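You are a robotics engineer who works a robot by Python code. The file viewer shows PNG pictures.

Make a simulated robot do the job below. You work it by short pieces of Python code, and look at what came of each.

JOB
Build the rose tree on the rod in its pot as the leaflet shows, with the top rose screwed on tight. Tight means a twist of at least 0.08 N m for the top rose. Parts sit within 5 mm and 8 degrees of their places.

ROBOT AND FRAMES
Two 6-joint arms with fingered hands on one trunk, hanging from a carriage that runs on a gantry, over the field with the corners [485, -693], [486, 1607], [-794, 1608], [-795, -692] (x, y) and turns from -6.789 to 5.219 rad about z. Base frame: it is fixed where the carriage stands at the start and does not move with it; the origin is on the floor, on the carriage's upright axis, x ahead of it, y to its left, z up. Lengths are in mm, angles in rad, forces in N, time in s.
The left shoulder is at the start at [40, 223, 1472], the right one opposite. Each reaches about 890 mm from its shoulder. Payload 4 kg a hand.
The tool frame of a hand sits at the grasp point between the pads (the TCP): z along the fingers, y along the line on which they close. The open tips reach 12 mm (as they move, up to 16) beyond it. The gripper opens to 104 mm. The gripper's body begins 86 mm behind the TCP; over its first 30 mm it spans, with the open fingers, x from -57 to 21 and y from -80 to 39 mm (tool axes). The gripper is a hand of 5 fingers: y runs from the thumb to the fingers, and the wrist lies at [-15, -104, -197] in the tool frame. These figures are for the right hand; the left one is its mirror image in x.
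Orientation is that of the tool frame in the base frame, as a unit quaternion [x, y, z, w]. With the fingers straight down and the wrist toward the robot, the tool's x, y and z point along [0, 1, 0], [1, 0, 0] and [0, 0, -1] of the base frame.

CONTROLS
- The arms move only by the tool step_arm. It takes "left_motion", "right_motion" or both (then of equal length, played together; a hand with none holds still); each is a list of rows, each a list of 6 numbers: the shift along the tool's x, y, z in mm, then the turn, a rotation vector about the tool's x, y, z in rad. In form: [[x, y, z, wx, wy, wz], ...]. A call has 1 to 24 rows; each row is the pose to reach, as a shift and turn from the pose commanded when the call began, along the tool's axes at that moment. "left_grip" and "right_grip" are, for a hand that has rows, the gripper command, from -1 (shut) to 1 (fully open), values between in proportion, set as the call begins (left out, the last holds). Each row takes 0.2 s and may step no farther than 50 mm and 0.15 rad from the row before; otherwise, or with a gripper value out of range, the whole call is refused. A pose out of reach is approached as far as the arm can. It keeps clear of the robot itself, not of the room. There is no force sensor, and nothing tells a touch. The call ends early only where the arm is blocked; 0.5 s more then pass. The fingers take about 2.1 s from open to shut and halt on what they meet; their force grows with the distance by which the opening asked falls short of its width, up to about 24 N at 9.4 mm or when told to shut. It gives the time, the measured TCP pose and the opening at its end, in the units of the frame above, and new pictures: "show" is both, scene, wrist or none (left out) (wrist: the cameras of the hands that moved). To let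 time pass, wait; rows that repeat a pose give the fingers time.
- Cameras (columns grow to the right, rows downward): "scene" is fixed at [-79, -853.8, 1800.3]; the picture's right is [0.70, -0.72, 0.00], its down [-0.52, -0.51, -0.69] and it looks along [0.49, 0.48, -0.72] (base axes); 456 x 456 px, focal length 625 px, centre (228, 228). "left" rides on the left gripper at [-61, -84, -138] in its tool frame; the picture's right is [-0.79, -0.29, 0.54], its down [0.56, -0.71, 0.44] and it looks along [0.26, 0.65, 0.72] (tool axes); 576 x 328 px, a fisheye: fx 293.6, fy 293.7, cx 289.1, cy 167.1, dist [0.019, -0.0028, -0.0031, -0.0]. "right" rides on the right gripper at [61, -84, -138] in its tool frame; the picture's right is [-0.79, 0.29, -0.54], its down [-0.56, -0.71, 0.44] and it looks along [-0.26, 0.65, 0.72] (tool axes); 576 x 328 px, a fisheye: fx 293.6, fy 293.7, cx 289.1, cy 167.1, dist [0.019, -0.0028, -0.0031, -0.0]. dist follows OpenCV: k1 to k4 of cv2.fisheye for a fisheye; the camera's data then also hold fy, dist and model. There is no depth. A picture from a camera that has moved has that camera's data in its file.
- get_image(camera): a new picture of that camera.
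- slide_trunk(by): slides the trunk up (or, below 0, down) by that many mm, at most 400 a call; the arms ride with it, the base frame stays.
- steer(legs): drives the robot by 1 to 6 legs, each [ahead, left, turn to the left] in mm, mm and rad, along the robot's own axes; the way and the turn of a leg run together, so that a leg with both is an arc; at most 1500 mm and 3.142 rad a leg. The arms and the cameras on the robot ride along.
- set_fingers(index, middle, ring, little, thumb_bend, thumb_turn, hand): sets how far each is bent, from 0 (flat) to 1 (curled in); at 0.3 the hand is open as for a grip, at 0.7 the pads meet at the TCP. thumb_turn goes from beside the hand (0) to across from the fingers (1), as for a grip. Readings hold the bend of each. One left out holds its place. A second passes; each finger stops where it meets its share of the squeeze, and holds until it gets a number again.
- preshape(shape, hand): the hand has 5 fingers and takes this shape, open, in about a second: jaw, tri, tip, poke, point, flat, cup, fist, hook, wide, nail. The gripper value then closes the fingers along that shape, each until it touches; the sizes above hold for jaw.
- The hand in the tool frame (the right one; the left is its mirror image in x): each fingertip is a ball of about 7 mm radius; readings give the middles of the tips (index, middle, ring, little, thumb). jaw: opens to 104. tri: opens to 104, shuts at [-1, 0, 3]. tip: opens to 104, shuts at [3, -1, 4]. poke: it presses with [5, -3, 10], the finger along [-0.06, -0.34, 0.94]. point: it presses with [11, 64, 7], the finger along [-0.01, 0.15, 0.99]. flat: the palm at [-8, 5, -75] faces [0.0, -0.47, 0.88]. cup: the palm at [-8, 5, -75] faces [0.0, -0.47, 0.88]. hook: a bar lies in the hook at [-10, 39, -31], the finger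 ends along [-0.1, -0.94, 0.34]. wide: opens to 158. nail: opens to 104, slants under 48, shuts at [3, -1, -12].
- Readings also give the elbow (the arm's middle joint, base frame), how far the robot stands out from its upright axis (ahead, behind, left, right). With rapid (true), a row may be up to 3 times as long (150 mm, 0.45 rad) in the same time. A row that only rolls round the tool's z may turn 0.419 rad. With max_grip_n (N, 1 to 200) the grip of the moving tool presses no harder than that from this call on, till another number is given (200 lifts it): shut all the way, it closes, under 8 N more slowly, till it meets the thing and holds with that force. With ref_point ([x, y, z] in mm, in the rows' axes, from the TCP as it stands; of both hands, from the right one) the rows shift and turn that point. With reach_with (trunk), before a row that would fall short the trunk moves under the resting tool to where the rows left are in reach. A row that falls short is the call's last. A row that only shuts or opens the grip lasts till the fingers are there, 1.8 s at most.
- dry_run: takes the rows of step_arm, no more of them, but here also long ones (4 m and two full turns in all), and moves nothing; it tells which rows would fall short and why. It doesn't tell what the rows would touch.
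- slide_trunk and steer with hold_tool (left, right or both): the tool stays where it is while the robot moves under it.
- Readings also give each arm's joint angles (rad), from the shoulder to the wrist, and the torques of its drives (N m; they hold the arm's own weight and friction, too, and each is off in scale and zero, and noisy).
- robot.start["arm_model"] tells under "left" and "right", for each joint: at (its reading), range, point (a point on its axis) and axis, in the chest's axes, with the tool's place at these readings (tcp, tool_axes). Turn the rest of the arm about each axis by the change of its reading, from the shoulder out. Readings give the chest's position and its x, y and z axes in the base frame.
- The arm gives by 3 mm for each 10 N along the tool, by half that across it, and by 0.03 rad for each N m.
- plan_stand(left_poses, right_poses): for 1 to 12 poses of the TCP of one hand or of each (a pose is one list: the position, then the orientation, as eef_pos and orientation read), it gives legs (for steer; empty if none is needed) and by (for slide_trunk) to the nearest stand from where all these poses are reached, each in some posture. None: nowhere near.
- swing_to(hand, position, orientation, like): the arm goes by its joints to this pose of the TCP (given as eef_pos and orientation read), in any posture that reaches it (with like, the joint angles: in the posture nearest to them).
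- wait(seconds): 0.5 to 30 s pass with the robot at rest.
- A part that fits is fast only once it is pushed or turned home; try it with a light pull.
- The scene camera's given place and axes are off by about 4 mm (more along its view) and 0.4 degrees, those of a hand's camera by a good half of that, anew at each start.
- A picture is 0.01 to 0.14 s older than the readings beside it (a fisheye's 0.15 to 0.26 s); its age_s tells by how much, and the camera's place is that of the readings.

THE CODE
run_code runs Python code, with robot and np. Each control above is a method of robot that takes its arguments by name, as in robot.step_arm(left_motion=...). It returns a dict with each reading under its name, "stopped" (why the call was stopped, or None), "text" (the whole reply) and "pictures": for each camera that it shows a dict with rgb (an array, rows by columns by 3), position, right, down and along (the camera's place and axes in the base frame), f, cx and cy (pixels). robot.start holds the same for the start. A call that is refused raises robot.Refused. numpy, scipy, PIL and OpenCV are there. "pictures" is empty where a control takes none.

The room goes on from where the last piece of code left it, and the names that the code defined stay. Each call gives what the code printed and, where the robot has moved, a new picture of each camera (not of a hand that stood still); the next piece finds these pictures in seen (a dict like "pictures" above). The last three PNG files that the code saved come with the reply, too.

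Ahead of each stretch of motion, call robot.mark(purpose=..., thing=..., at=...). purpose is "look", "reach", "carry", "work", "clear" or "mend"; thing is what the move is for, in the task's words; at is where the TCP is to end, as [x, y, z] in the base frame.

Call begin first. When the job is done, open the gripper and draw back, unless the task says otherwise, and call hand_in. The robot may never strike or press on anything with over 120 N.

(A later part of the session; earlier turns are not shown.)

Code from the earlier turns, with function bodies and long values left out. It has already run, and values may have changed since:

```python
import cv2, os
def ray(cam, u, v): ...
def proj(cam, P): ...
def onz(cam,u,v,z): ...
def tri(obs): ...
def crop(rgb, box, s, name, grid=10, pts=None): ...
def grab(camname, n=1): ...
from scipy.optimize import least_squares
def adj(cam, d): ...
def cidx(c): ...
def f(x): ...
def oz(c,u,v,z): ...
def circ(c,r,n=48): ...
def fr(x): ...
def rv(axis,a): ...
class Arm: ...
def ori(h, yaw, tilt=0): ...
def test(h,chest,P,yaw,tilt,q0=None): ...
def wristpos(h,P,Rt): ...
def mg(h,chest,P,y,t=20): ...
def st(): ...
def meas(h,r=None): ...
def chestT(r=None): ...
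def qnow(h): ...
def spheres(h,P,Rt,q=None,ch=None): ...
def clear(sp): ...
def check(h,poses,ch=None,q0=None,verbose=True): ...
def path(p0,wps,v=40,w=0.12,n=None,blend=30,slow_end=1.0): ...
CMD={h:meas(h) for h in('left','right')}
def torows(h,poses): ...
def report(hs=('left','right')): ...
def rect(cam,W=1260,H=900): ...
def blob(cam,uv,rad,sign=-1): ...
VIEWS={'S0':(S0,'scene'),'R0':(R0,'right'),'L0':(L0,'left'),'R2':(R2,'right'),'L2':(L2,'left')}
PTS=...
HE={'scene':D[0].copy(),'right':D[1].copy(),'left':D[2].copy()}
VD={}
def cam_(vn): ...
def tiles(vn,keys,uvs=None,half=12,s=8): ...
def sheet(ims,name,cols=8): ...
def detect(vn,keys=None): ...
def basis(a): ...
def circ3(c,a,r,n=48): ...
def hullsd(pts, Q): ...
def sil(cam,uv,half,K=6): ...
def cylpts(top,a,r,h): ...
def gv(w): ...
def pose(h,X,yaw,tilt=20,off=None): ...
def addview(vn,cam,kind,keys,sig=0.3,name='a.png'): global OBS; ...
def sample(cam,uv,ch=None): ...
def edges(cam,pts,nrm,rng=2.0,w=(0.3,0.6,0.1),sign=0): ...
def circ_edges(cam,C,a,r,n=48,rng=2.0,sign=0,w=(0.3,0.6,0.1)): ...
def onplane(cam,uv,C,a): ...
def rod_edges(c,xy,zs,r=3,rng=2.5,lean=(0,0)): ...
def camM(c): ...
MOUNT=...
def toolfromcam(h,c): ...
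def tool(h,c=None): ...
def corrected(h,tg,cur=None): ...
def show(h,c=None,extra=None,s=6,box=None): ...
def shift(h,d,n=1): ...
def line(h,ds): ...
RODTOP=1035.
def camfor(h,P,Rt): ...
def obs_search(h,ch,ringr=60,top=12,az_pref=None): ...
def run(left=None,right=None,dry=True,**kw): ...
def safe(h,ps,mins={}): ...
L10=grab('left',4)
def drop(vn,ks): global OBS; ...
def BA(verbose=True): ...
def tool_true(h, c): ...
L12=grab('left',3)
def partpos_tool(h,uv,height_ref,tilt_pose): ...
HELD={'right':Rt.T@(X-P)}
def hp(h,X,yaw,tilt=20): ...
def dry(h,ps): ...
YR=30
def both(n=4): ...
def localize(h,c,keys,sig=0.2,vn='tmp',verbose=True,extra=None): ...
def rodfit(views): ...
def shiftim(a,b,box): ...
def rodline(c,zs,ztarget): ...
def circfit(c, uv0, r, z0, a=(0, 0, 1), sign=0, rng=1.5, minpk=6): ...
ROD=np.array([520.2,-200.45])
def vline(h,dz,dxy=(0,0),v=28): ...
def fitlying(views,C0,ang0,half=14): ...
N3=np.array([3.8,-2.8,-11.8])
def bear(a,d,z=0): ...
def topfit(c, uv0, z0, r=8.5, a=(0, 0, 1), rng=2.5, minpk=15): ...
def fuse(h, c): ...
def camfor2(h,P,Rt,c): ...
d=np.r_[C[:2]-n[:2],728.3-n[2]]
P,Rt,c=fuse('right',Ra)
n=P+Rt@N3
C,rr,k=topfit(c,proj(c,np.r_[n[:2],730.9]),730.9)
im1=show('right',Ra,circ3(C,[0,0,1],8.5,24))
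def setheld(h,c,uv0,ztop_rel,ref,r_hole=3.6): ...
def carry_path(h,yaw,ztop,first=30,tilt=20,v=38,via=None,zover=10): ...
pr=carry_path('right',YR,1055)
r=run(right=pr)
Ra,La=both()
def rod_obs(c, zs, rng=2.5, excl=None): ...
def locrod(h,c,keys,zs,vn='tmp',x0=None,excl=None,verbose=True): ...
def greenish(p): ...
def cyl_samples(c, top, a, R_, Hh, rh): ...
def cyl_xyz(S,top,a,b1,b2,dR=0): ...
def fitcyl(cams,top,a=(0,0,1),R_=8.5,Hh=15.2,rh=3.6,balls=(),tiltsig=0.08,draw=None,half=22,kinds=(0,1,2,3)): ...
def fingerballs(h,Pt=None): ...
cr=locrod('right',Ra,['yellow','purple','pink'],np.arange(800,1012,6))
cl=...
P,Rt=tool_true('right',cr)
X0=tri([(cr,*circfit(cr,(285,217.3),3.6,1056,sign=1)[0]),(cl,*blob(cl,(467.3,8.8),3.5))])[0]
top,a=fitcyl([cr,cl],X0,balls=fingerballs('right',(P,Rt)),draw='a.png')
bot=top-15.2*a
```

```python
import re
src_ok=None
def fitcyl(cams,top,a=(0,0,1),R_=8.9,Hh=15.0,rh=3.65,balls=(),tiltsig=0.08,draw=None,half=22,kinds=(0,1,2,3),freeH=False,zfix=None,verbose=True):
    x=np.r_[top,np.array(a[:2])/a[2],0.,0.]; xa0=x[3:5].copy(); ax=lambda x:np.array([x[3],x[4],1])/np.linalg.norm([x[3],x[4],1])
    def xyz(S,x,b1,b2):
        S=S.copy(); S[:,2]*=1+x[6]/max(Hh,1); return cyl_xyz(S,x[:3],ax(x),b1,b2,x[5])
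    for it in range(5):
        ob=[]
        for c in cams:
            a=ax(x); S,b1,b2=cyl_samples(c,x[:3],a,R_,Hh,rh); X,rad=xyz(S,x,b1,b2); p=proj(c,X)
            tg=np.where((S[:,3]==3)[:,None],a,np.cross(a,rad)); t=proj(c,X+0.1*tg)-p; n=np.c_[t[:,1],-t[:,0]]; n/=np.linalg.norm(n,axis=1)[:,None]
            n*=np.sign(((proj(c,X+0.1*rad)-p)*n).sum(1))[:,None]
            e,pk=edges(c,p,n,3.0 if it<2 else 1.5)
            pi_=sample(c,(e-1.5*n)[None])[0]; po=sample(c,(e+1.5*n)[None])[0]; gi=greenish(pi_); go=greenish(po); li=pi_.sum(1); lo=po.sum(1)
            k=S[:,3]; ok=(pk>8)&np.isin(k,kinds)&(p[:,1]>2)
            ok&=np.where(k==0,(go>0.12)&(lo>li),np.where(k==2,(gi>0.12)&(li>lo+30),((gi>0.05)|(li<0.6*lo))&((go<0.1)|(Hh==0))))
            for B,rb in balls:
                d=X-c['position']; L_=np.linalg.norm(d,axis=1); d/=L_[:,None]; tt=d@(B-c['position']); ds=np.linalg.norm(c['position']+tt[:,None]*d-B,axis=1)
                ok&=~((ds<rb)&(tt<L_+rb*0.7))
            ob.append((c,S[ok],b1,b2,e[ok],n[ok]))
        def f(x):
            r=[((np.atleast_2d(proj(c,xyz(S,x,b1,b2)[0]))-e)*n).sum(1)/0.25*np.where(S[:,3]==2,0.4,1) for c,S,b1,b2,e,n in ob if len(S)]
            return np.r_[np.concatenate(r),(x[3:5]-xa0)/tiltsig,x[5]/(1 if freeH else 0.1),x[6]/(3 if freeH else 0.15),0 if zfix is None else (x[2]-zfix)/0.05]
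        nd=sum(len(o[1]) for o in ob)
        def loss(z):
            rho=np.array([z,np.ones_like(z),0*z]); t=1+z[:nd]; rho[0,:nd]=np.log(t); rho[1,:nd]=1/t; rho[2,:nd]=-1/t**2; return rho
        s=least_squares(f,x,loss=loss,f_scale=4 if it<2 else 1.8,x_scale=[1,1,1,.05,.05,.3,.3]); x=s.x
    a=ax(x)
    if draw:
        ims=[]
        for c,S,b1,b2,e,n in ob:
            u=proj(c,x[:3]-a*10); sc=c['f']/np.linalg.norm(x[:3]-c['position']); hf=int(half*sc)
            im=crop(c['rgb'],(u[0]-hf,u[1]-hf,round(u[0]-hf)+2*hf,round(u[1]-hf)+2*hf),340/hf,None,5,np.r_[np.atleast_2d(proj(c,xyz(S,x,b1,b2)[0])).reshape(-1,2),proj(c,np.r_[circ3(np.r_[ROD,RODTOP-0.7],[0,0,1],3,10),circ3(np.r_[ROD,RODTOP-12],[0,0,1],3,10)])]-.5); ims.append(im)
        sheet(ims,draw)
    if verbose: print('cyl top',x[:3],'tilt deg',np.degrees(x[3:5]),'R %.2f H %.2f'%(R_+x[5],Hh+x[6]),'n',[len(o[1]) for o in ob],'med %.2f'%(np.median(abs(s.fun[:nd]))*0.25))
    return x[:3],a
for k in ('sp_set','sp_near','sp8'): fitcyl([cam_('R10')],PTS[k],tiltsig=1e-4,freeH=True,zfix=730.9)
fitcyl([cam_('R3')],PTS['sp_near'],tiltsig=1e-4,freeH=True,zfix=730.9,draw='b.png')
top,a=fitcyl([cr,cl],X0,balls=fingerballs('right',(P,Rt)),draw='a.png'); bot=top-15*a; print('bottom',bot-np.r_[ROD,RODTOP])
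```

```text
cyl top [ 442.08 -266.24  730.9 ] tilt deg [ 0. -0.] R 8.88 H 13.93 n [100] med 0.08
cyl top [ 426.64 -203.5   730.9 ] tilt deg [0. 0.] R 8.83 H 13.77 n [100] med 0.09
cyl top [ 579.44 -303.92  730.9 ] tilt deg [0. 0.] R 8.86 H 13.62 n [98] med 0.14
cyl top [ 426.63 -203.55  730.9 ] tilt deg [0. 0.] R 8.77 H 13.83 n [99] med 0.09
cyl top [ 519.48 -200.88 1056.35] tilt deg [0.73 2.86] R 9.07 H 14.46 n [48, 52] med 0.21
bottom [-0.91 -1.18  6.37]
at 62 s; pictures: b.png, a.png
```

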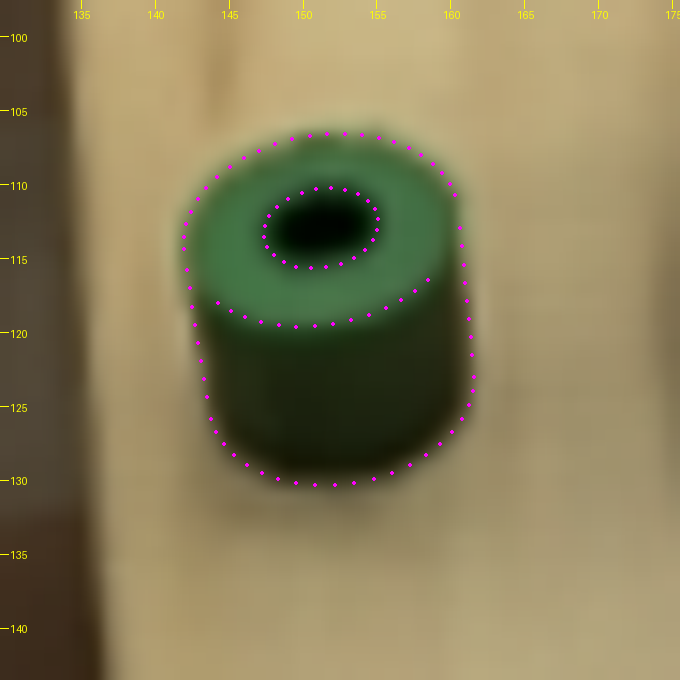

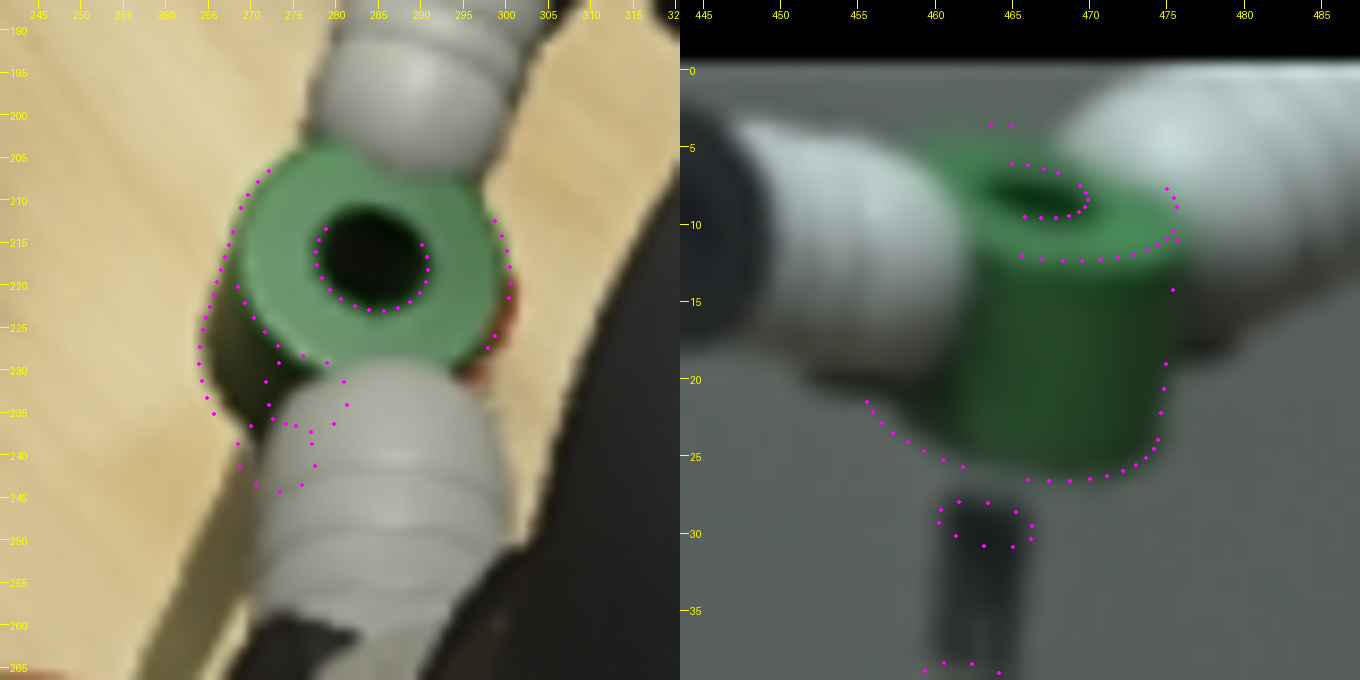

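```python
TZ=716.8
def fitcyl(cams,top,a=(0,0,1),R_=8.85,Hh=13.85,rh=3.65,balls=(),tiltsig=0.08,draw=None,half=22,kinds=(0,1,2,3),zfix=None,verbose=True,loose=(2.0,0.5),extra=None):
    nc=len(cams); x=np.r_[top,np.array(a[:2])/a[2],np.zeros(2*nc)]; xa0=x[3:5].copy(); ax=lambda x:np.array([x[3],x[4],1])/np.linalg.norm([x[3],x[4],1])
    U=[]
    for c in cams:
        d=np.r_[ROD-c['position'][:2],0]; U.append(np.array([d/np.linalg.norm(d),[0,0,1]]))
    T=lambda x,i:x[:3]+x[5+2*i:7+2*i]@U[i]
    for it in range(5):
        ob=[]
        for i,c in enumerate(cams):
            a=ax(x); S,b1,b2=cyl_samples(c,T(x,i),a,R_,Hh,rh); X,rad=cyl_xyz(S,T(x,i),a,b1,b2); p=proj(c,X)
            tg=np.where((S[:,3]==3)[:,None],a,np.cross(a,rad)); t=proj(c,X+0.1*tg)-p; n=np.c_[t[:,1],-t[:,0]]; n/=np.linalg.norm(n,axis=1)[:,None]
            n*=np.sign(((proj(c,X+0.1*rad)-p)*n).sum(1))[:,None]
            e,pk=edges(c,p,n,2.6 if it<2 else 1.4)
            pi_=sample(c,(e-1.5*n)[None])[0]; po=sample(c,(e+1.5*n)[None])[0]; gi=greenish(pi_); go=greenish(po); li=pi_.sum(1); lo=po.sum(1)
            k=S[:,3]; ok=(pk>8)&np.isin(k,kinds)&(p[:,1]>2)
            ok&=np.where(k==0,(go>0.12)&(lo>li),np.where(k==2,(gi>0.12)&(li>lo+30),((gi>0.05)|(li<0.6*lo))&((go<0.1)|(Hh==0))))
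            for B,rb in balls:
                d=X-c['position']; L_=np.linalg.norm(d,axis=1); d/=L_[:,None]; tt=d@(B-c['position']); ds=np.linalg.norm(c['position']+tt[:,None]*d-B,axis=1)
                ok&=~((ds<rb)&(tt<L_+rb*0.7)&((k!=0)|(ds<rb-3)))
            ob.append((i,c,S[ok],b1,b2,e[ok],n[ok]))
        def f(x):
            r=[((np.atleast_2d(proj(c,cyl_xyz(S,T(x,i),ax(x),b1,b2)[0]))-e)*n).sum(1)/0.25*np.where(S[:,3]==2,0.4,1) for i,c,S,b1,b2,e,n in ob if len(S)]
            return np.r_[np.concatenate(r),(x[3:5]-xa0)/tiltsig,x[5:]/np.repeat(loose[:nc],2),0 if zfix is None else (x[2]-zfix)/0.05]
        nd=sum(len(o[2]) for o in ob)
        def loss(z):
            rho=np.array([z,np.ones_like(z),0*z]); t=1+z[:nd]; rho[0,:nd]=np.log(t); rho[1,:nd]=1/t; rho[2,:nd]=-1/t**2; return rho
        s=least_squares(f,x,loss=loss,f_scale=4 if it<2 else 1.8,x_scale=[1,1,1,.05,.05]+[1]*(2*nc)); x=s.x
    a=ax(x)
    if draw:
        ims=[]
        for i,c,S,b1,b2,e,n in ob:
            u=proj(c,x[:3]-a*10); sc=c['f']/np.linalg.norm(x[:3]-c['position']); hf=int(half*sc)
            im=crop(c['rgb'],(u[0]-hf,u[1]-hf,round(u[0]-hf)+2*hf,round(u[1]-hf)+2*hf),300/hf,None,5,np.r_[np.atleast_2d(proj(c,cyl_xyz(S,T(x,i),a,b1,b2)[0])).reshape(-1,2),proj(c,np.r_[circ3(np.r_[ROD,RODTOP-0.7],[0,0,1],3,10),circ3(np.r_[ROD,RODTOP-12],[0,0,1],3,10)])]-.5); ims.append(im)
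        sheet(ims,draw)
    if verbose: print('cyl top',x[:3],'tilt deg',np.degrees(x[3:5]),'nuis',x[5:],'n',[len(o[2]) for o in ob],'med %.2f'%(np.median(abs(s.fun[:nd]))*0.25))
    return x[:3],a
top,a=fitcyl([cr,cl],X0,balls=fingerballs('right',(P,Rt)),draw='a.png'); bot=top-14*a; print('bottom',bot-np.r_[ROD,RODTOP])
```

```text
cyl top [ 518.48 -201.31 1055.91] tilt deg [-2.17 -0.35] nuis [ 0.24  2.21  0.05 -0.14] n [53, 57] med 0.12
bottom [-1.2  -0.77  6.92]
at 62 s; pictures: a.png
```

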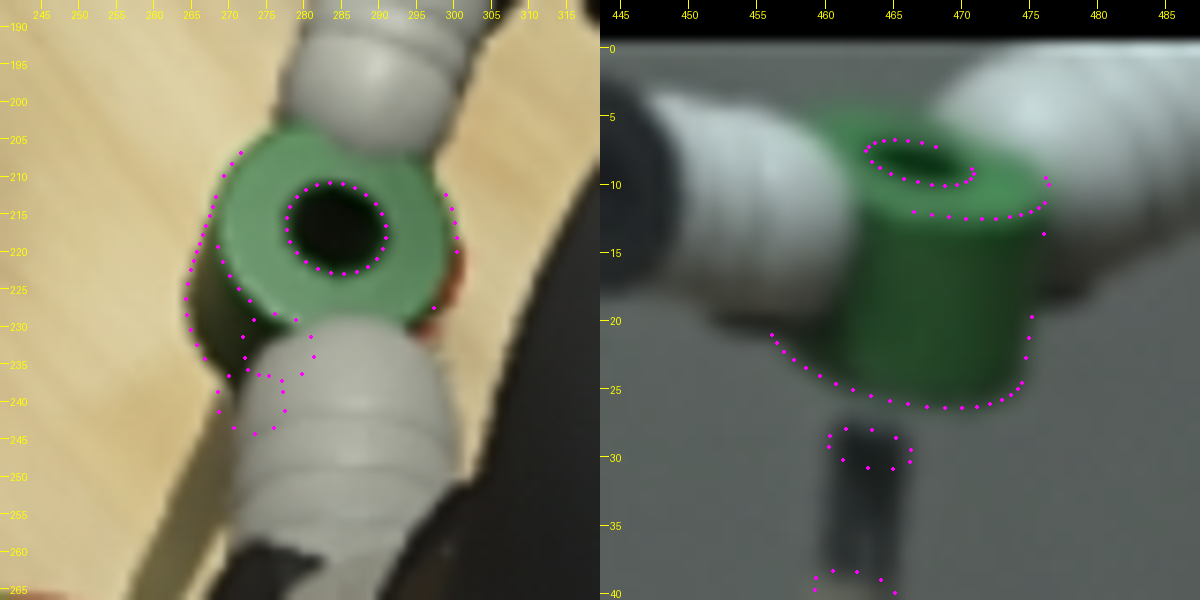

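```python
KL=['sp_near','sp_set','sp_edge','orange','pin6','pin8']; KOWN=['yellow','purple']
ZOWN=np.arange(800,1015,6)
def measure(h,guess,Hh=13.85,R_=8.85,rh=3.65,kown=None,kobs=None,zown=None,zobs=None,draw='a.png',a0=(0,0,1),**kw):
    o='left' if h=='right' else 'right'
    co,cb=grab(h,4),grab(o,4)
    c1=locrod(h,co,KOWN if kown is None else kown,ZOWN if zown is None else zown,'own',verbose=False)
    c2=locrod(o,cb,KL if kobs is None else kobs,np.r_[np.arange(800,1000,8),np.arange(1000,1033,1.5)] if zobs is None else zobs,'obs',verbose=False)
    P,Rt=tool_true(h,adj(co,HE[h])); X=P+Rt@HELD[h]
    u2=blob(c2,proj(c2,X if guess is None else guess),3.6*c2['f']/np.linalg.norm(X-c2['position'])); u1=blob(c1,proj(adj(co,HE[h]),X),6)
    X0,res=tri([(c1,*u1),(c2,*u2)]); print('start',X0,res,'VD',VD['own']*[1,1,1,1e3,1e3,1e3],VD['obs']*[1,1,1,1e3,1e3,1e3])
    top,a=fitcyl([c1,c2],X0,a0,R_=R_,Hh=Hh,rh=rh,balls=fingerballs(h,(P,Rt)),draw=draw,**kw)
    bot=top-14*a; print('bottom',bot-np.r_[ROD,RODTOP],'top',top-np.r_[ROD,RODTOP]); LAST.update(c1=c1,c2=c2,top=top,a=a); return top,a
LAST={}
robot.mark(purpose='carry',thing='spacer 1',at=[float(x) for x in CMD['right'][0]+[1.35,0.8,-5]])
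r=run(right=line('right',[(1.35,0.8,-2.5),(1.35,0.8,-5)]))
top,a=measure('right',np.r_[ROD,1051])
```

```text
right pos [ 522.1 -199.9 1036.5] meas-cmd [-0.15 -0.49  0.07] rot mrad [1.99 2.47 1.05] w 10.2 tips [6.5, 9.5, -11.9] [-0.3, -15.2, -13.2]
t 62.6 stopped None chest [119.3, -71.5, 1422.7]
start [ 520.81 -199.58 1051.27] [array([-0.1,  0. ]), array([-0., -0.])] VD [ 0.16  0.05 -0.78  0.66 -3.39 -0.25] [-0.38 -0.02  0.02 -0.3   0.54 -0.33]
cyl top [ 520.43 -199.75 1051.13] tilt deg [-2.59 -0.79] nuis [-0.14  0.94 -0.02 -0.06] n [55, 58] med 0.14
bottom [0.86 0.89 2.15] top [ 0.23  0.7  16.13]
at 63 s; pictures: scene, right, a.png
```

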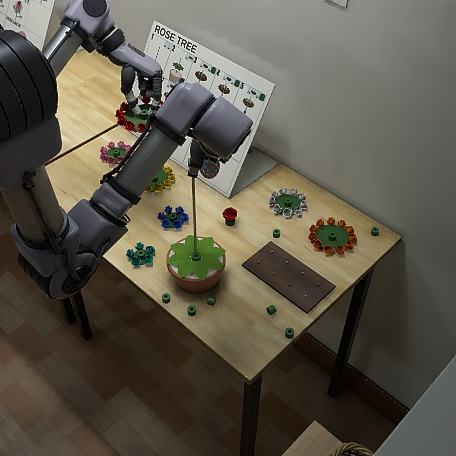

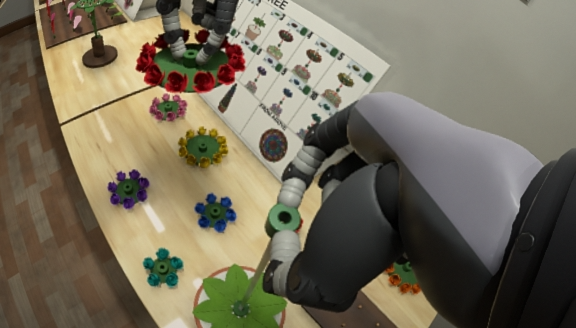

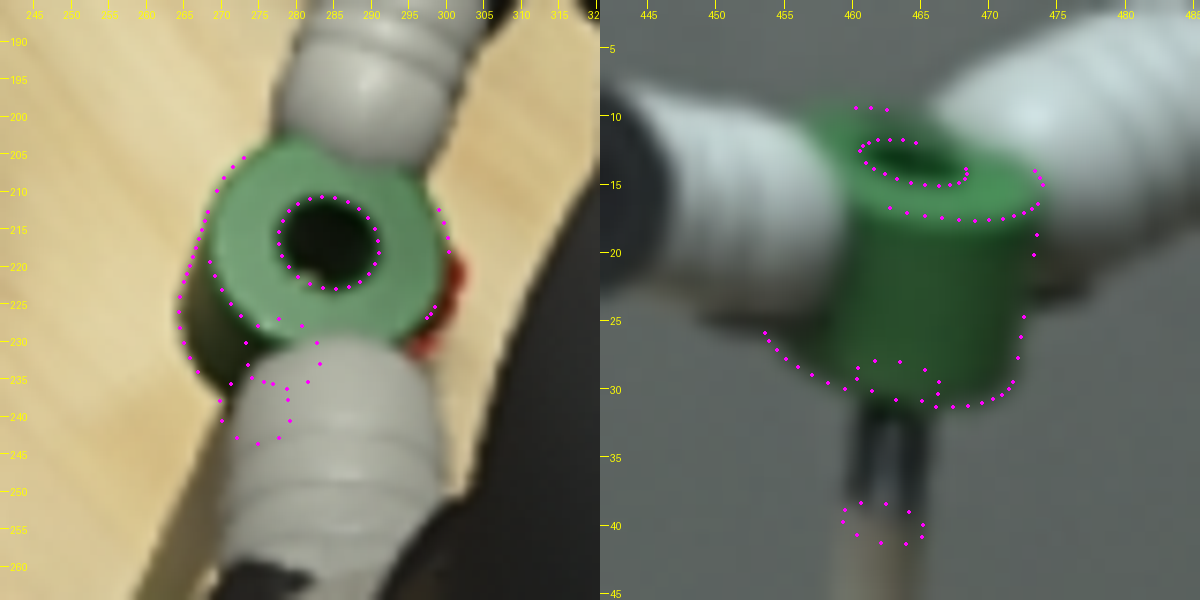

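```python
robot.mark(purpose='carry',thing='spacer 1',at=[float(x) for x in CMD['right'][0]+[-0.6,-0.7,-12]])
r=run(right=line('right',[(-0.6,-0.7,-0.8),(-0.6,-0.7,-3),(-0.6,-0.7,-6),(-0.6,-0.7,-9)]))
top,a=measure('right',np.r_[ROD,1042],zobs=np.r_[np.arange(800,1000,8),np.arange(1000,1022,1.5)])
```

```text
right pos [ 522.2 -200.  1028.1] meas-cmd [0.55 0.11 0.67] rot mrad [ 1.86  2.95 -1.64] w 10.2 tips [6.5, 9.5, -11.9] [-0.3, -15.2, -13.2]
t 63.8 stopped None chest [119.3, -71.4, 1422.7]
start [ 520.94 -199.8  1042.32] [array([-1.4,  0.8]), array([-0.8, -0.6])] VD [ 0.55  1.24 -0.79 -0.7  -1.25 -0.78] [-0.24 -0.14 -0.    0.13  0.55 -0.38]
cyl top [ 519.92 -200.6  1041.71] tilt deg [-2.88 -1.64] nuis [ 0.58  1.65 -0.03 -0.1 ] n [48, 57] med 0.18
bottom [ 0.42  0.25 -7.27] top [-0.28 -0.15  6.71]
at 64 s; pictures: scene, right, a.png
```

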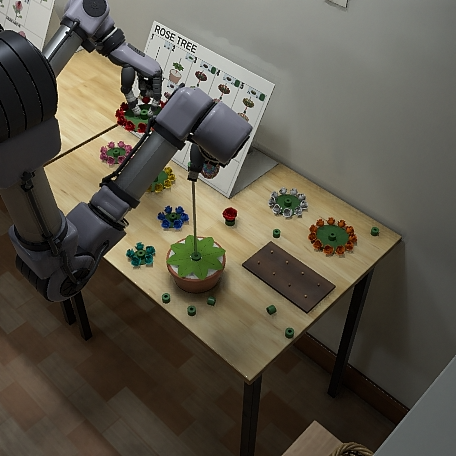

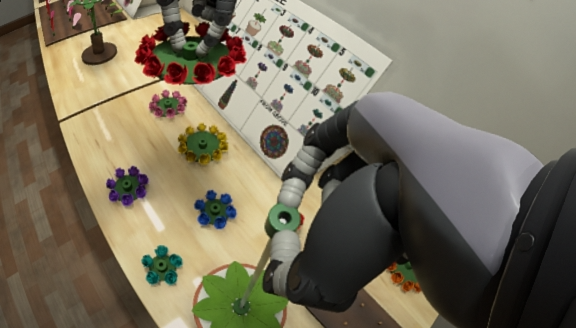

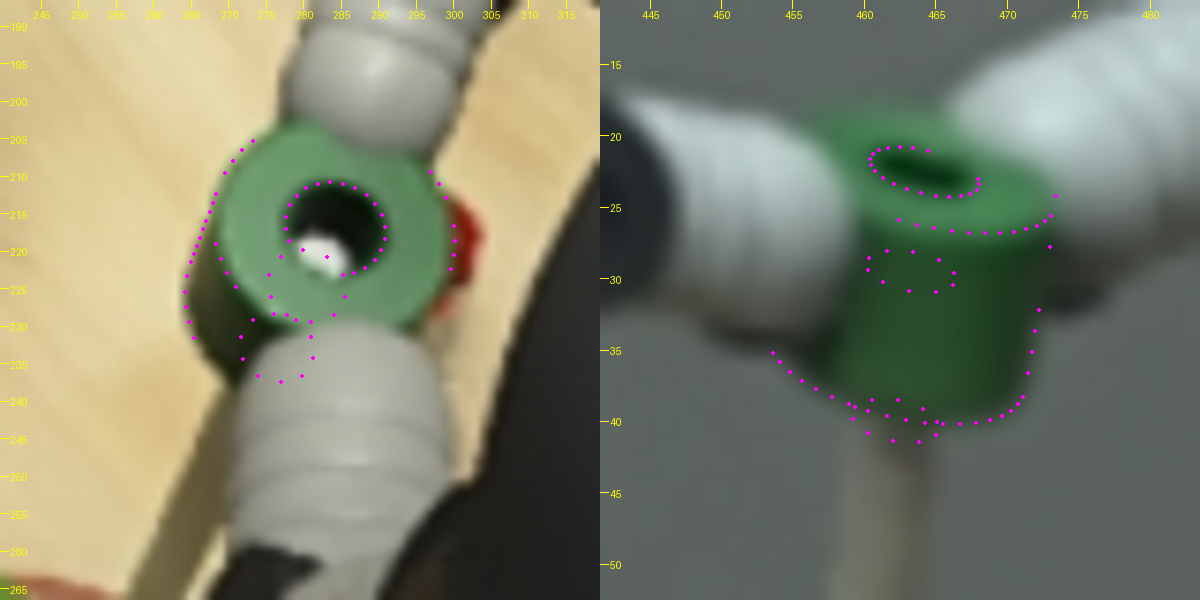

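```python
robot.mark(purpose='carry',thing='spacer 1',at=[float(x) for x in CMD['right'][0]+[0,0,-240]])
r=run(right=vline('right',-240,(0.2,-0.3),v=30))
Ra,La=both(3); cl=adj(adj(La,HE['left']),VD['L10'])
P,Rt,c=fuse('right',Ra); print(P+Rt@HELD['right'],r['right_joint torques'],shiftim(L10,La,(415,255,465,310)))
def obs_tip(La,cl,zs=(1035,)):
    return crop(La['rgb'],(450,15,480,55),12,None,5,proj(cl,np.array([np.r_[ROD,z] for z in (1035,1023)]))-.5)
sheet([show('right',Ra,s=4),crop(La['rgb'],(405,150,470,215),8,None,10,proj(cl,np.array([np.r_[ROD,z] for z in(800,785,778)]))-.5),obs_tip(La,cl)],'a.png')
```

```text
right pos [ 521.3 -200.7  787.4] meas-cmd [-0.55 -0.29 -0.03] rot mrad [ 1.86  2.95 -1.64] w 10.3 tips [6.5, 9.5, -11.9] [0.2, -15.6, -12.6]
t 66.2 stopped None chest [119.3, -71.5, 1422.8]
[ 521.31 -200.86  801.46] [7.6, -0.87, 0.0, 7.35, -0.15, 0.36, -0.09] (array([-0.06, -0.05], dtype=float32), 0.999)
at 66 s; pictures: scene, right, a.png
```

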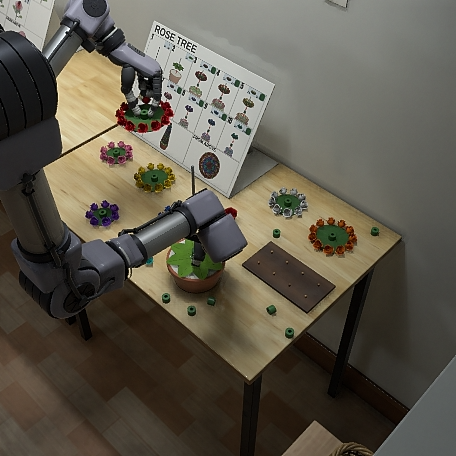

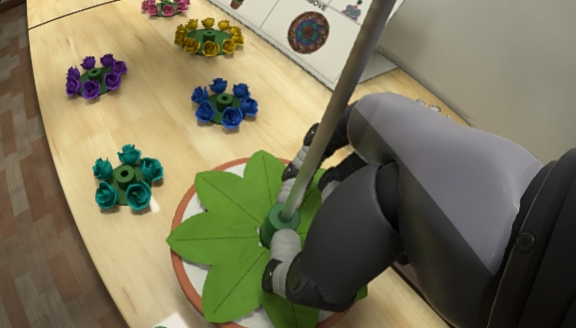

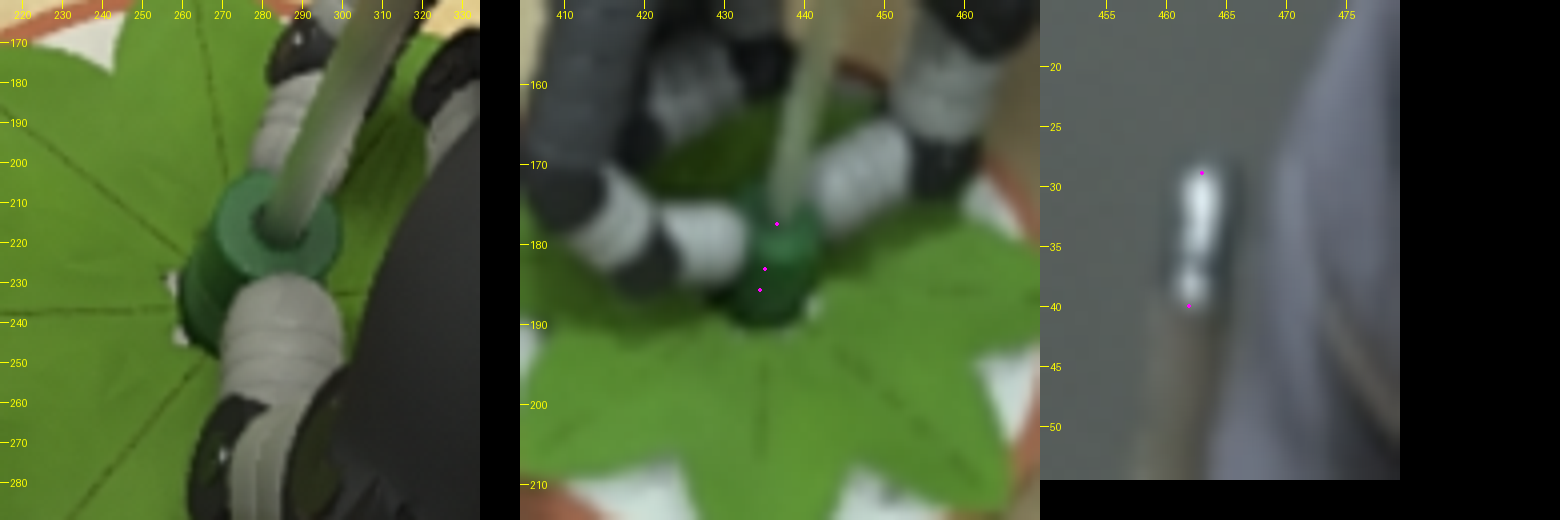

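```python
Sa=grab('scene',4); cs=adj(Sa,HE['scene'])
crop(La['rgb'],(470,0,576,260),4,'a.png',10); crop(Sa['rgb'],(260,340,456,456),6,'b.png',20)
print(tri([(cs,315.5,421),(cl,509,59)]))
def sil2(cam,uv,half,K=6):
    o=np.arange(-half*K,half*K+1)/K; U,V=np.meshgrid(uv[0]+o,uv[1]+o)
    p=sample(cam,np.stack([U,V],-1)); m=((p[...,1]-p[...,0]>1)).astype('u1')
    m=cv2.morphologyEx(m,cv2.MORPH_CLOSE,np.ones((9,9),'u1'))
    cs_,_=cv2.findContours(m,cv2.RETR_EXTERNAL,cv2.CHAIN_APPROX_NONE)
    c=max(cs_,key=lambda c:cv2.pointPolygonTest(c,(float(half*K),float(half*K)),True))[::4,0]
    return np.c_[U[0,c[:,0]],V[c[:,1],0]]
def fitlying(views,C0,ang0,draw=None):
    Qs=[(c,sil2(c,proj(c,C0),hf)) for c,hf in views]
    def pts(x):
        a=np.array([np.cos(x[2]),np.sin(x[2]),0]); C=np.array([x[0],x[1],TZ+9]); return cylpts(C+6.9*a,a,8.85,13.8)
    f=lambda x:np.r_[np.concatenate([hullsd(proj(c,pts(x)),Q)-x[3] for c,Q in Qs]),x[3]*3]
    sols=sorted((least_squares(f,[C0[0],C0[1],a,0],loss='soft_l1',f_scale=0.3) for a in ang0),key=lambda s:s.cost); best=sols[0]
    print([(round(np.degrees(s.x[2])),round(s.cost,1)) for s in sols])
    if draw:
        ims=[]
        for c,Q in Qs:
            u=proj(c,C0); hf=int(16*c['f']/np.linalg.norm(C0-c['position'])); ims.append(crop(c['rgb'],(u[0]-hf,u[1]-hf,u[0]+hf,u[1]+hf),200/hf,None,0,proj(c,pts(best.x))-.5))
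        sheet(ims,draw)
    return best.x[:2],np.degrees(best.x[2])
c=cam_('R10'); print('sp_tip',fitlying([(c,20)],onz(c,168.5,176.5,725.8),np.radians([-120,-90,-60,-30,0]),'c.png'))
c=cam_('R2'); print('sp_lie',fitlying([(c,10),(cam_('R0'),8)],onz(c,139,167,725.8),np.radians([-30,0,30,60])))
```

```text
(array([ 400.65, -620.46,  780.1 ]), [array([-1.6,  1. ]), array([-1. , -0.9])])
[(-60, np.float64(11.4)), (-60, np.float64(11.4)), (-60, np.float64(11.4)), (34, np.float64(15.5)), (-144, np.float64(15.5))]
sp_tip (array([ 488.93, -277.71]), np.float64(-60.033041422462986))
[(-12, np.float64(2.7)), (-18, np.float64(2.7)), (66, np.float64(4.1)), (36, np.float64(10.6))]
sp_lie (array([ 562.32, -384.66]), np.float64(-11.599651351762228))
at 66 s; pictures: a.png, b.png, c.png
```

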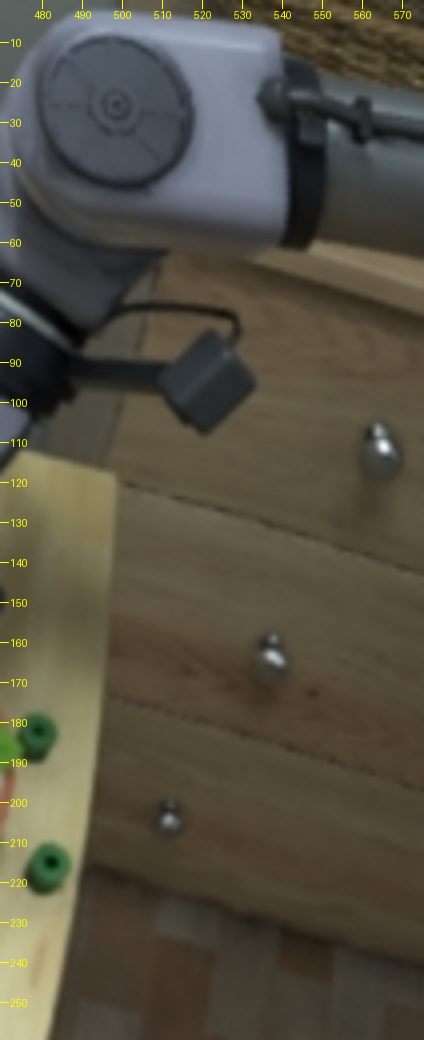

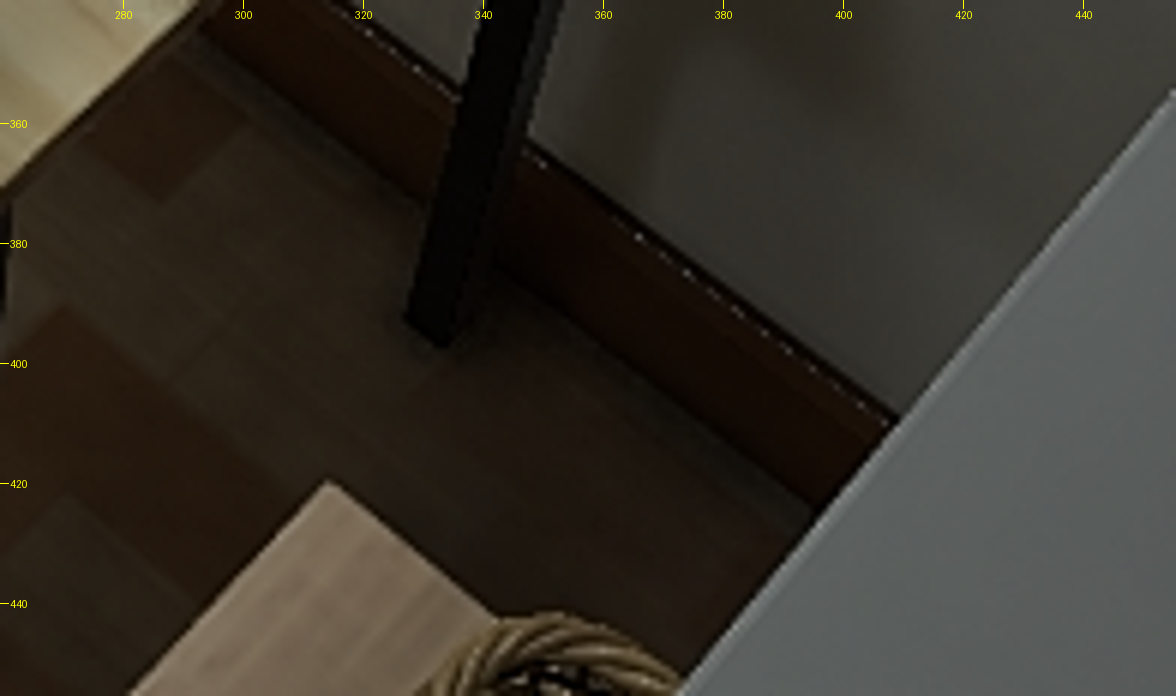

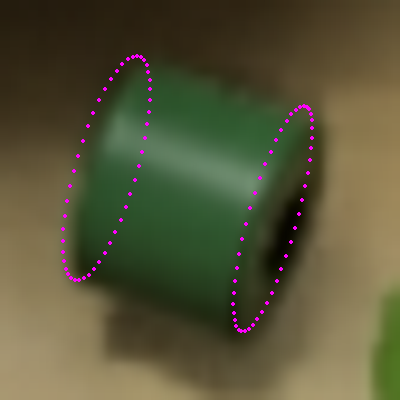

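```python
c=cam_('L10'); crop(L12['rgb'],(280,0,576,130),4.5,'a.png',20)
for u,v in ((355,15),(362,55),(367,85)):
    d=ray(c,u,v); print([ (c['position']+d*(x-c['position'][0])/d[0]).round(0) for x in (950,1000)])
for z in (1200,1400,1500,1600): print(z,onz(cs,456,354,z),onz(cs,372,456,z))
for z in (880,920,960): print('basket',z,onz(cs,350,441,z),onz(cs,328,456,z))
for u,v in ((500,20),(496,60),(490,100)):
    d=ray(c,u,v); print([ (c['position']+d*(y-c['position'][1])/d[1]).round(0) for y in (-620,-700,-800)])
print('wall base',onz(cs,293,343,0),onz(cs,395,425,0))
```

```text
[array([ 950., -987.,  665.]), array([ 1000., -1109.,   607.])]
[array([  950., -1006.,   459.]), array([ 1000., -1131.,   377.])]
[array([  950., -1030.,   270.]), array([ 1000., -1157.,   167.])]
1200 [ 378.41 -780.01 1200.  ] [ 215.48 -780.68 1200.  ]
1400 [ 226.02 -805.18 1400.  ] [ 117.49 -805.63 1400.  ]
1500 [ 149.83 -817.76 1500.  ] [  68.5 -818.1 1500. ]
1600 [  73.64 -830.34 1600.  ] [  19.51 -830.57 1600.  ]
basket 880 [ 368.14 -702.78  880.  ] [ 325.58 -693.13  880.  ]
basket 920 [ 348.72 -709.42  920.  ] [ 308.02 -700.19  920.  ]
basket 960 [ 329.31 -716.06  960.  ] [ 290.45 -707.26  960.  ]
[array([ 437., -620.,  875.]), array([ 428., -700.,  842.]), array([ 416., -800.,  800.])]
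[array([ 430., -620.,  767.]), array([ 419., -700.,  721.]), array([ 406., -800.,  663.])]
[array([ 420., -620.,  640.]), array([ 409., -700.,  579.]), array([ 395., -800.,  503.])]
wall base [ 941.42 -210.8     0.  ] [ 934.01 -624.9     0.  ]
at 66 s; pictures: a.png
```

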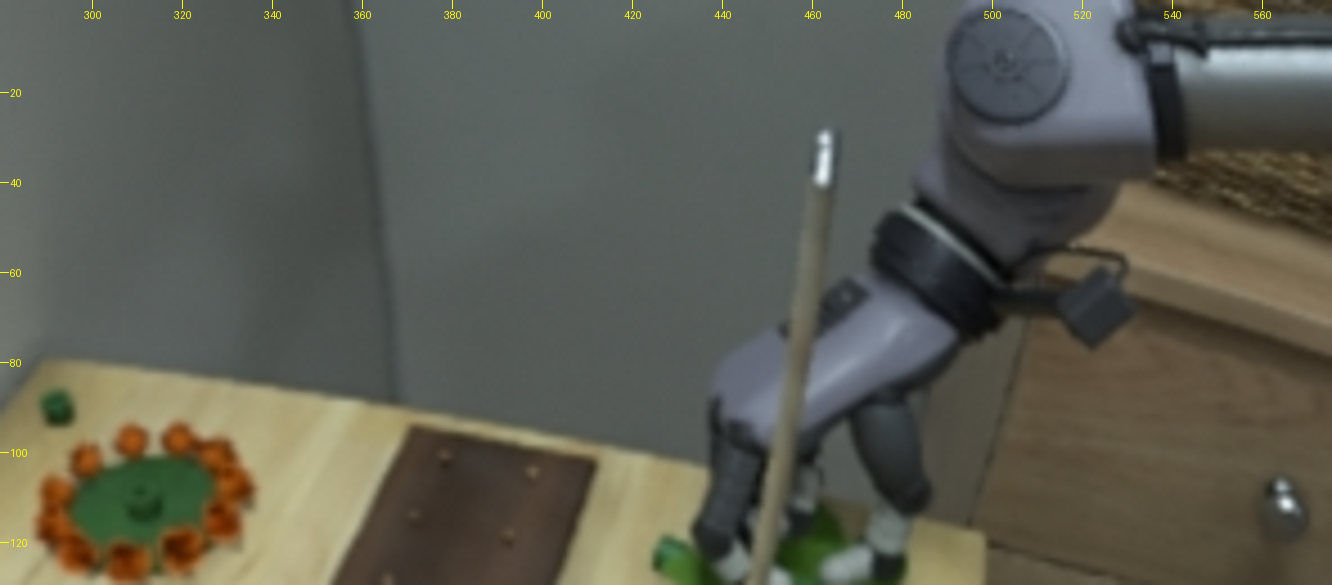

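```python
def release_path(h,yaw,nxt,up=20,v=26,out=85):
    P,Rt=CMD[h]; b=yaw-90 if h=='right' else yaw+90
    return path(CMD[h],[(P+[0,0,up*0.5],Rt),(P+bear(b,30,up),Rt),(P+bear(b,out,up+3),Rt)]+nxt,v=v,blend=8)
robot.mark(purpose='clear',thing='spacer 1',at=[float(x) for x in CMD['right'][0]+bear(-60,85,23)])
r=run(right=line('right',[(0,0,0)]),right_grip=gv(31))
pr=release_path('right',YR,[pose('right',[546,-430,790],8,20,N3),pose('right',[544.4,-449.7,755],5,20,N3)],v=32); safe('right',pr,dict(rod=3))
robot.mark(purpose='reach',thing='spacer 2',at=[float(x) for x in pr[-1][0]])
r=run(right=pr)
def spacer_offset(h,X,ref,c=None):
    c=c or grab(h,3); P,Rt,cc=fuse(h,c); n=P+Rt@ref
    top,a=fitcyl([cc],X,tiltsig=1e-4,zfix=730.9,balls=fingerballs(h,(P,Rt)),loose=(0.01,),draw='a.png',half=28)
    print('pinch',n,'top',top); return top,n
top,n=spacer_offset('right',PTS['sp_edge'],N3)
```

```text
right pos [ 521.6 -201.2  787.2] meas-cmd [-0.25 -0.79 -0.23] rot mrad [-2.97 -1.48 -0.88] w 31.3 tips [7.7, 22.0, -10.8] [1.8, -24.9, -13.7]
t 67.8 stopped None chest [119.3, -71.4, 1422.7]
right n 11 ikerr 0.0 margin 0.36 dq 0.12 {'rod': 16, 'stack': 24, 'table': 38, 'leaflet': 239, 'wall': 315} q [ 0.07  0.4   1.05  1.16 -0.72 -0.63]
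right pos [ 547.5 -448.8  743.1] meas-cmd [0.35 0.19 0.49] rot mrad [ 3.58  5.17 -1.63] w 31.2 tips [7.7, 22.0, -10.8] [1.8, -24.9, -13.7]
t 70.5 stopped None chest [119.3, -71.4, 1422.8]
cyl top [ 543.49 -450.37  730.9 ] tilt deg [-0.  0.] nuis [0. 0.] n [45] med 0.10
pinch [ 545.6  -449.27  755.72] top [ 543.49 -450.37  730.9 ]
at 70 s; pictures: scene, right, a.png
```

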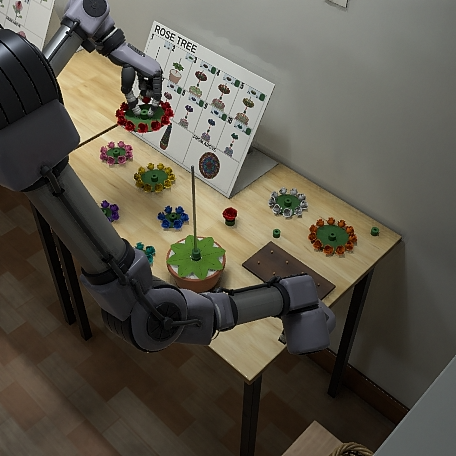

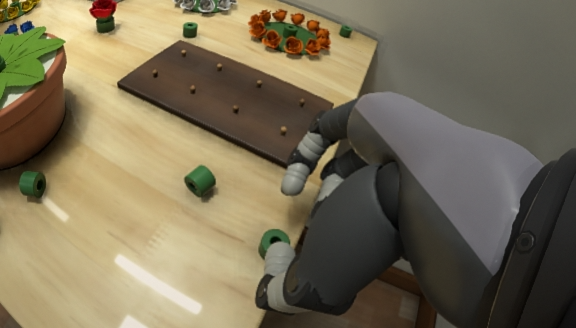

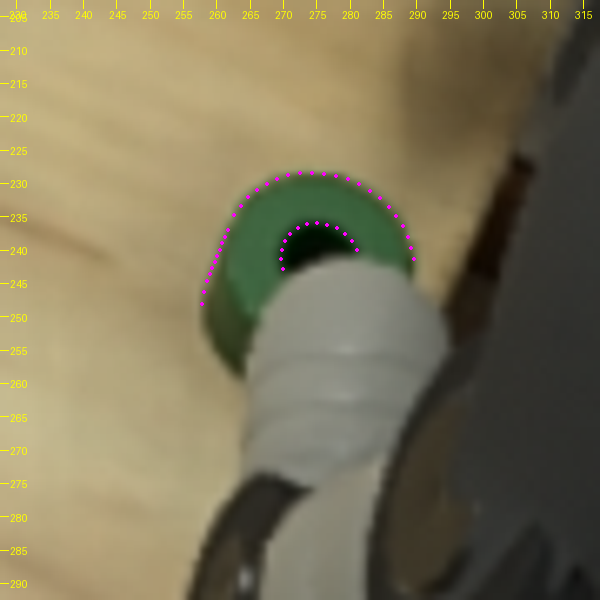

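```python
R20=grab('right',4); c=localize('right',R20,['sp_mid','orange','sp_far','pin1','pin2','pin3','pin4','pin5','pin6','pin7','pin8'],vn='R20')
print('sp_tip',fitlying([(c,22),(cam_('R10'),20)],np.array([489,-277.7,725.8]),np.radians([-90,-60,-30]),'b.png'))
print('sp_lie',fitlying([(c,22),(cam_('R2'),10)],np.array([562.3,-384.7,725.8]),np.radians([-30,0,30]),'c.png'))
N3=np.array([4.2,-1.7,-11.8])
def down_and_close(h,top,ref,zt,force=8):
    P,Rt,_=fuse(h,grab(h)); n=P+Rt@ref; d=np.r_[top[:2]-n[:2],zt-n[2]]; print('move',d)
    r=run(**{h:line(h,[[d[0],d[1],d[2]*0.45],[d[0],d[1],d[2]*0.82],d])})
    c=grab(h,2); P,Rt,cc=fuse(h,c); print('pinch',P+Rt@ref); im=show(h,c,s=5)
    r=run(**{h:line(h,[(0,0,0)]),h+'_grip':-1,'max_grip_n':force})
    c=grab(h,3); sheet([im,show(h,c,s=5)],'a.png'); return c
robot.mark(purpose='reach',thing='spacer 2',at=[545,-450,717])
Ra=down_and_close('right',top,N3,729.0)
```

```text
localize right [-0.5   1.8  -0.5  12.91 -0.86 -2.  ] {'sp_mid': [0.12, 0.37], 'orange': [0.18, -0.08], 'sp_far': [-0.36, -0.43], 'pin1': [-0.03, -0.04], 'pin2': [0.02, -0.05], 'pin3': [0.03, -0.23], 'pin4': [-0.17, 0.22], 'pin5': [0.01, -0.1], 'pin6': [-0.31, 0.15], 'pin8': [0.5, 0.1]}
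[(-64, np.float64(35.9)), (-64, np.float64(35.9)), (-66, np.float64(36.4))]
sp_tip (array([ 489.01, -278.37]), np.float64(-63.82962623479046))
[(-13, np.float64(7.5)), (-13, np.float64(7.5)), (-11, np.float64(8.2))]
sp_lie (array([ 561.78, -384.92]), np.float64(-12.623538751017449))
move [ -3.17  -1.58 -26.86]
right pos [ 544.  -451.4  716.6] meas-cmd [ 0.02 -0.83  0.85] rot mrad [ 0.8   5.05 -1.61] w 31.2 tips [7.7, 22.0, -10.8] [1.8, -24.9, -13.7]
t 71.3 stopped None chest [119.3, -71.4, 1422.7]
pinch [ 542.56 -450.9   729.15]
right pos [ 544.1 -451.4  716.8] meas-cmd [ 0.12 -0.83  1.05] rot mrad [ 0.8   5.05 -1.61] w 0.0 tips [6.4, 3.5, -11.1] [0.6, -10.6, -13.3]
t 72.8 stopped None chest [119.3, -71.4, 1422.7]
at 73 s; pictures: scene, right, b.png, c.png, a.png
```

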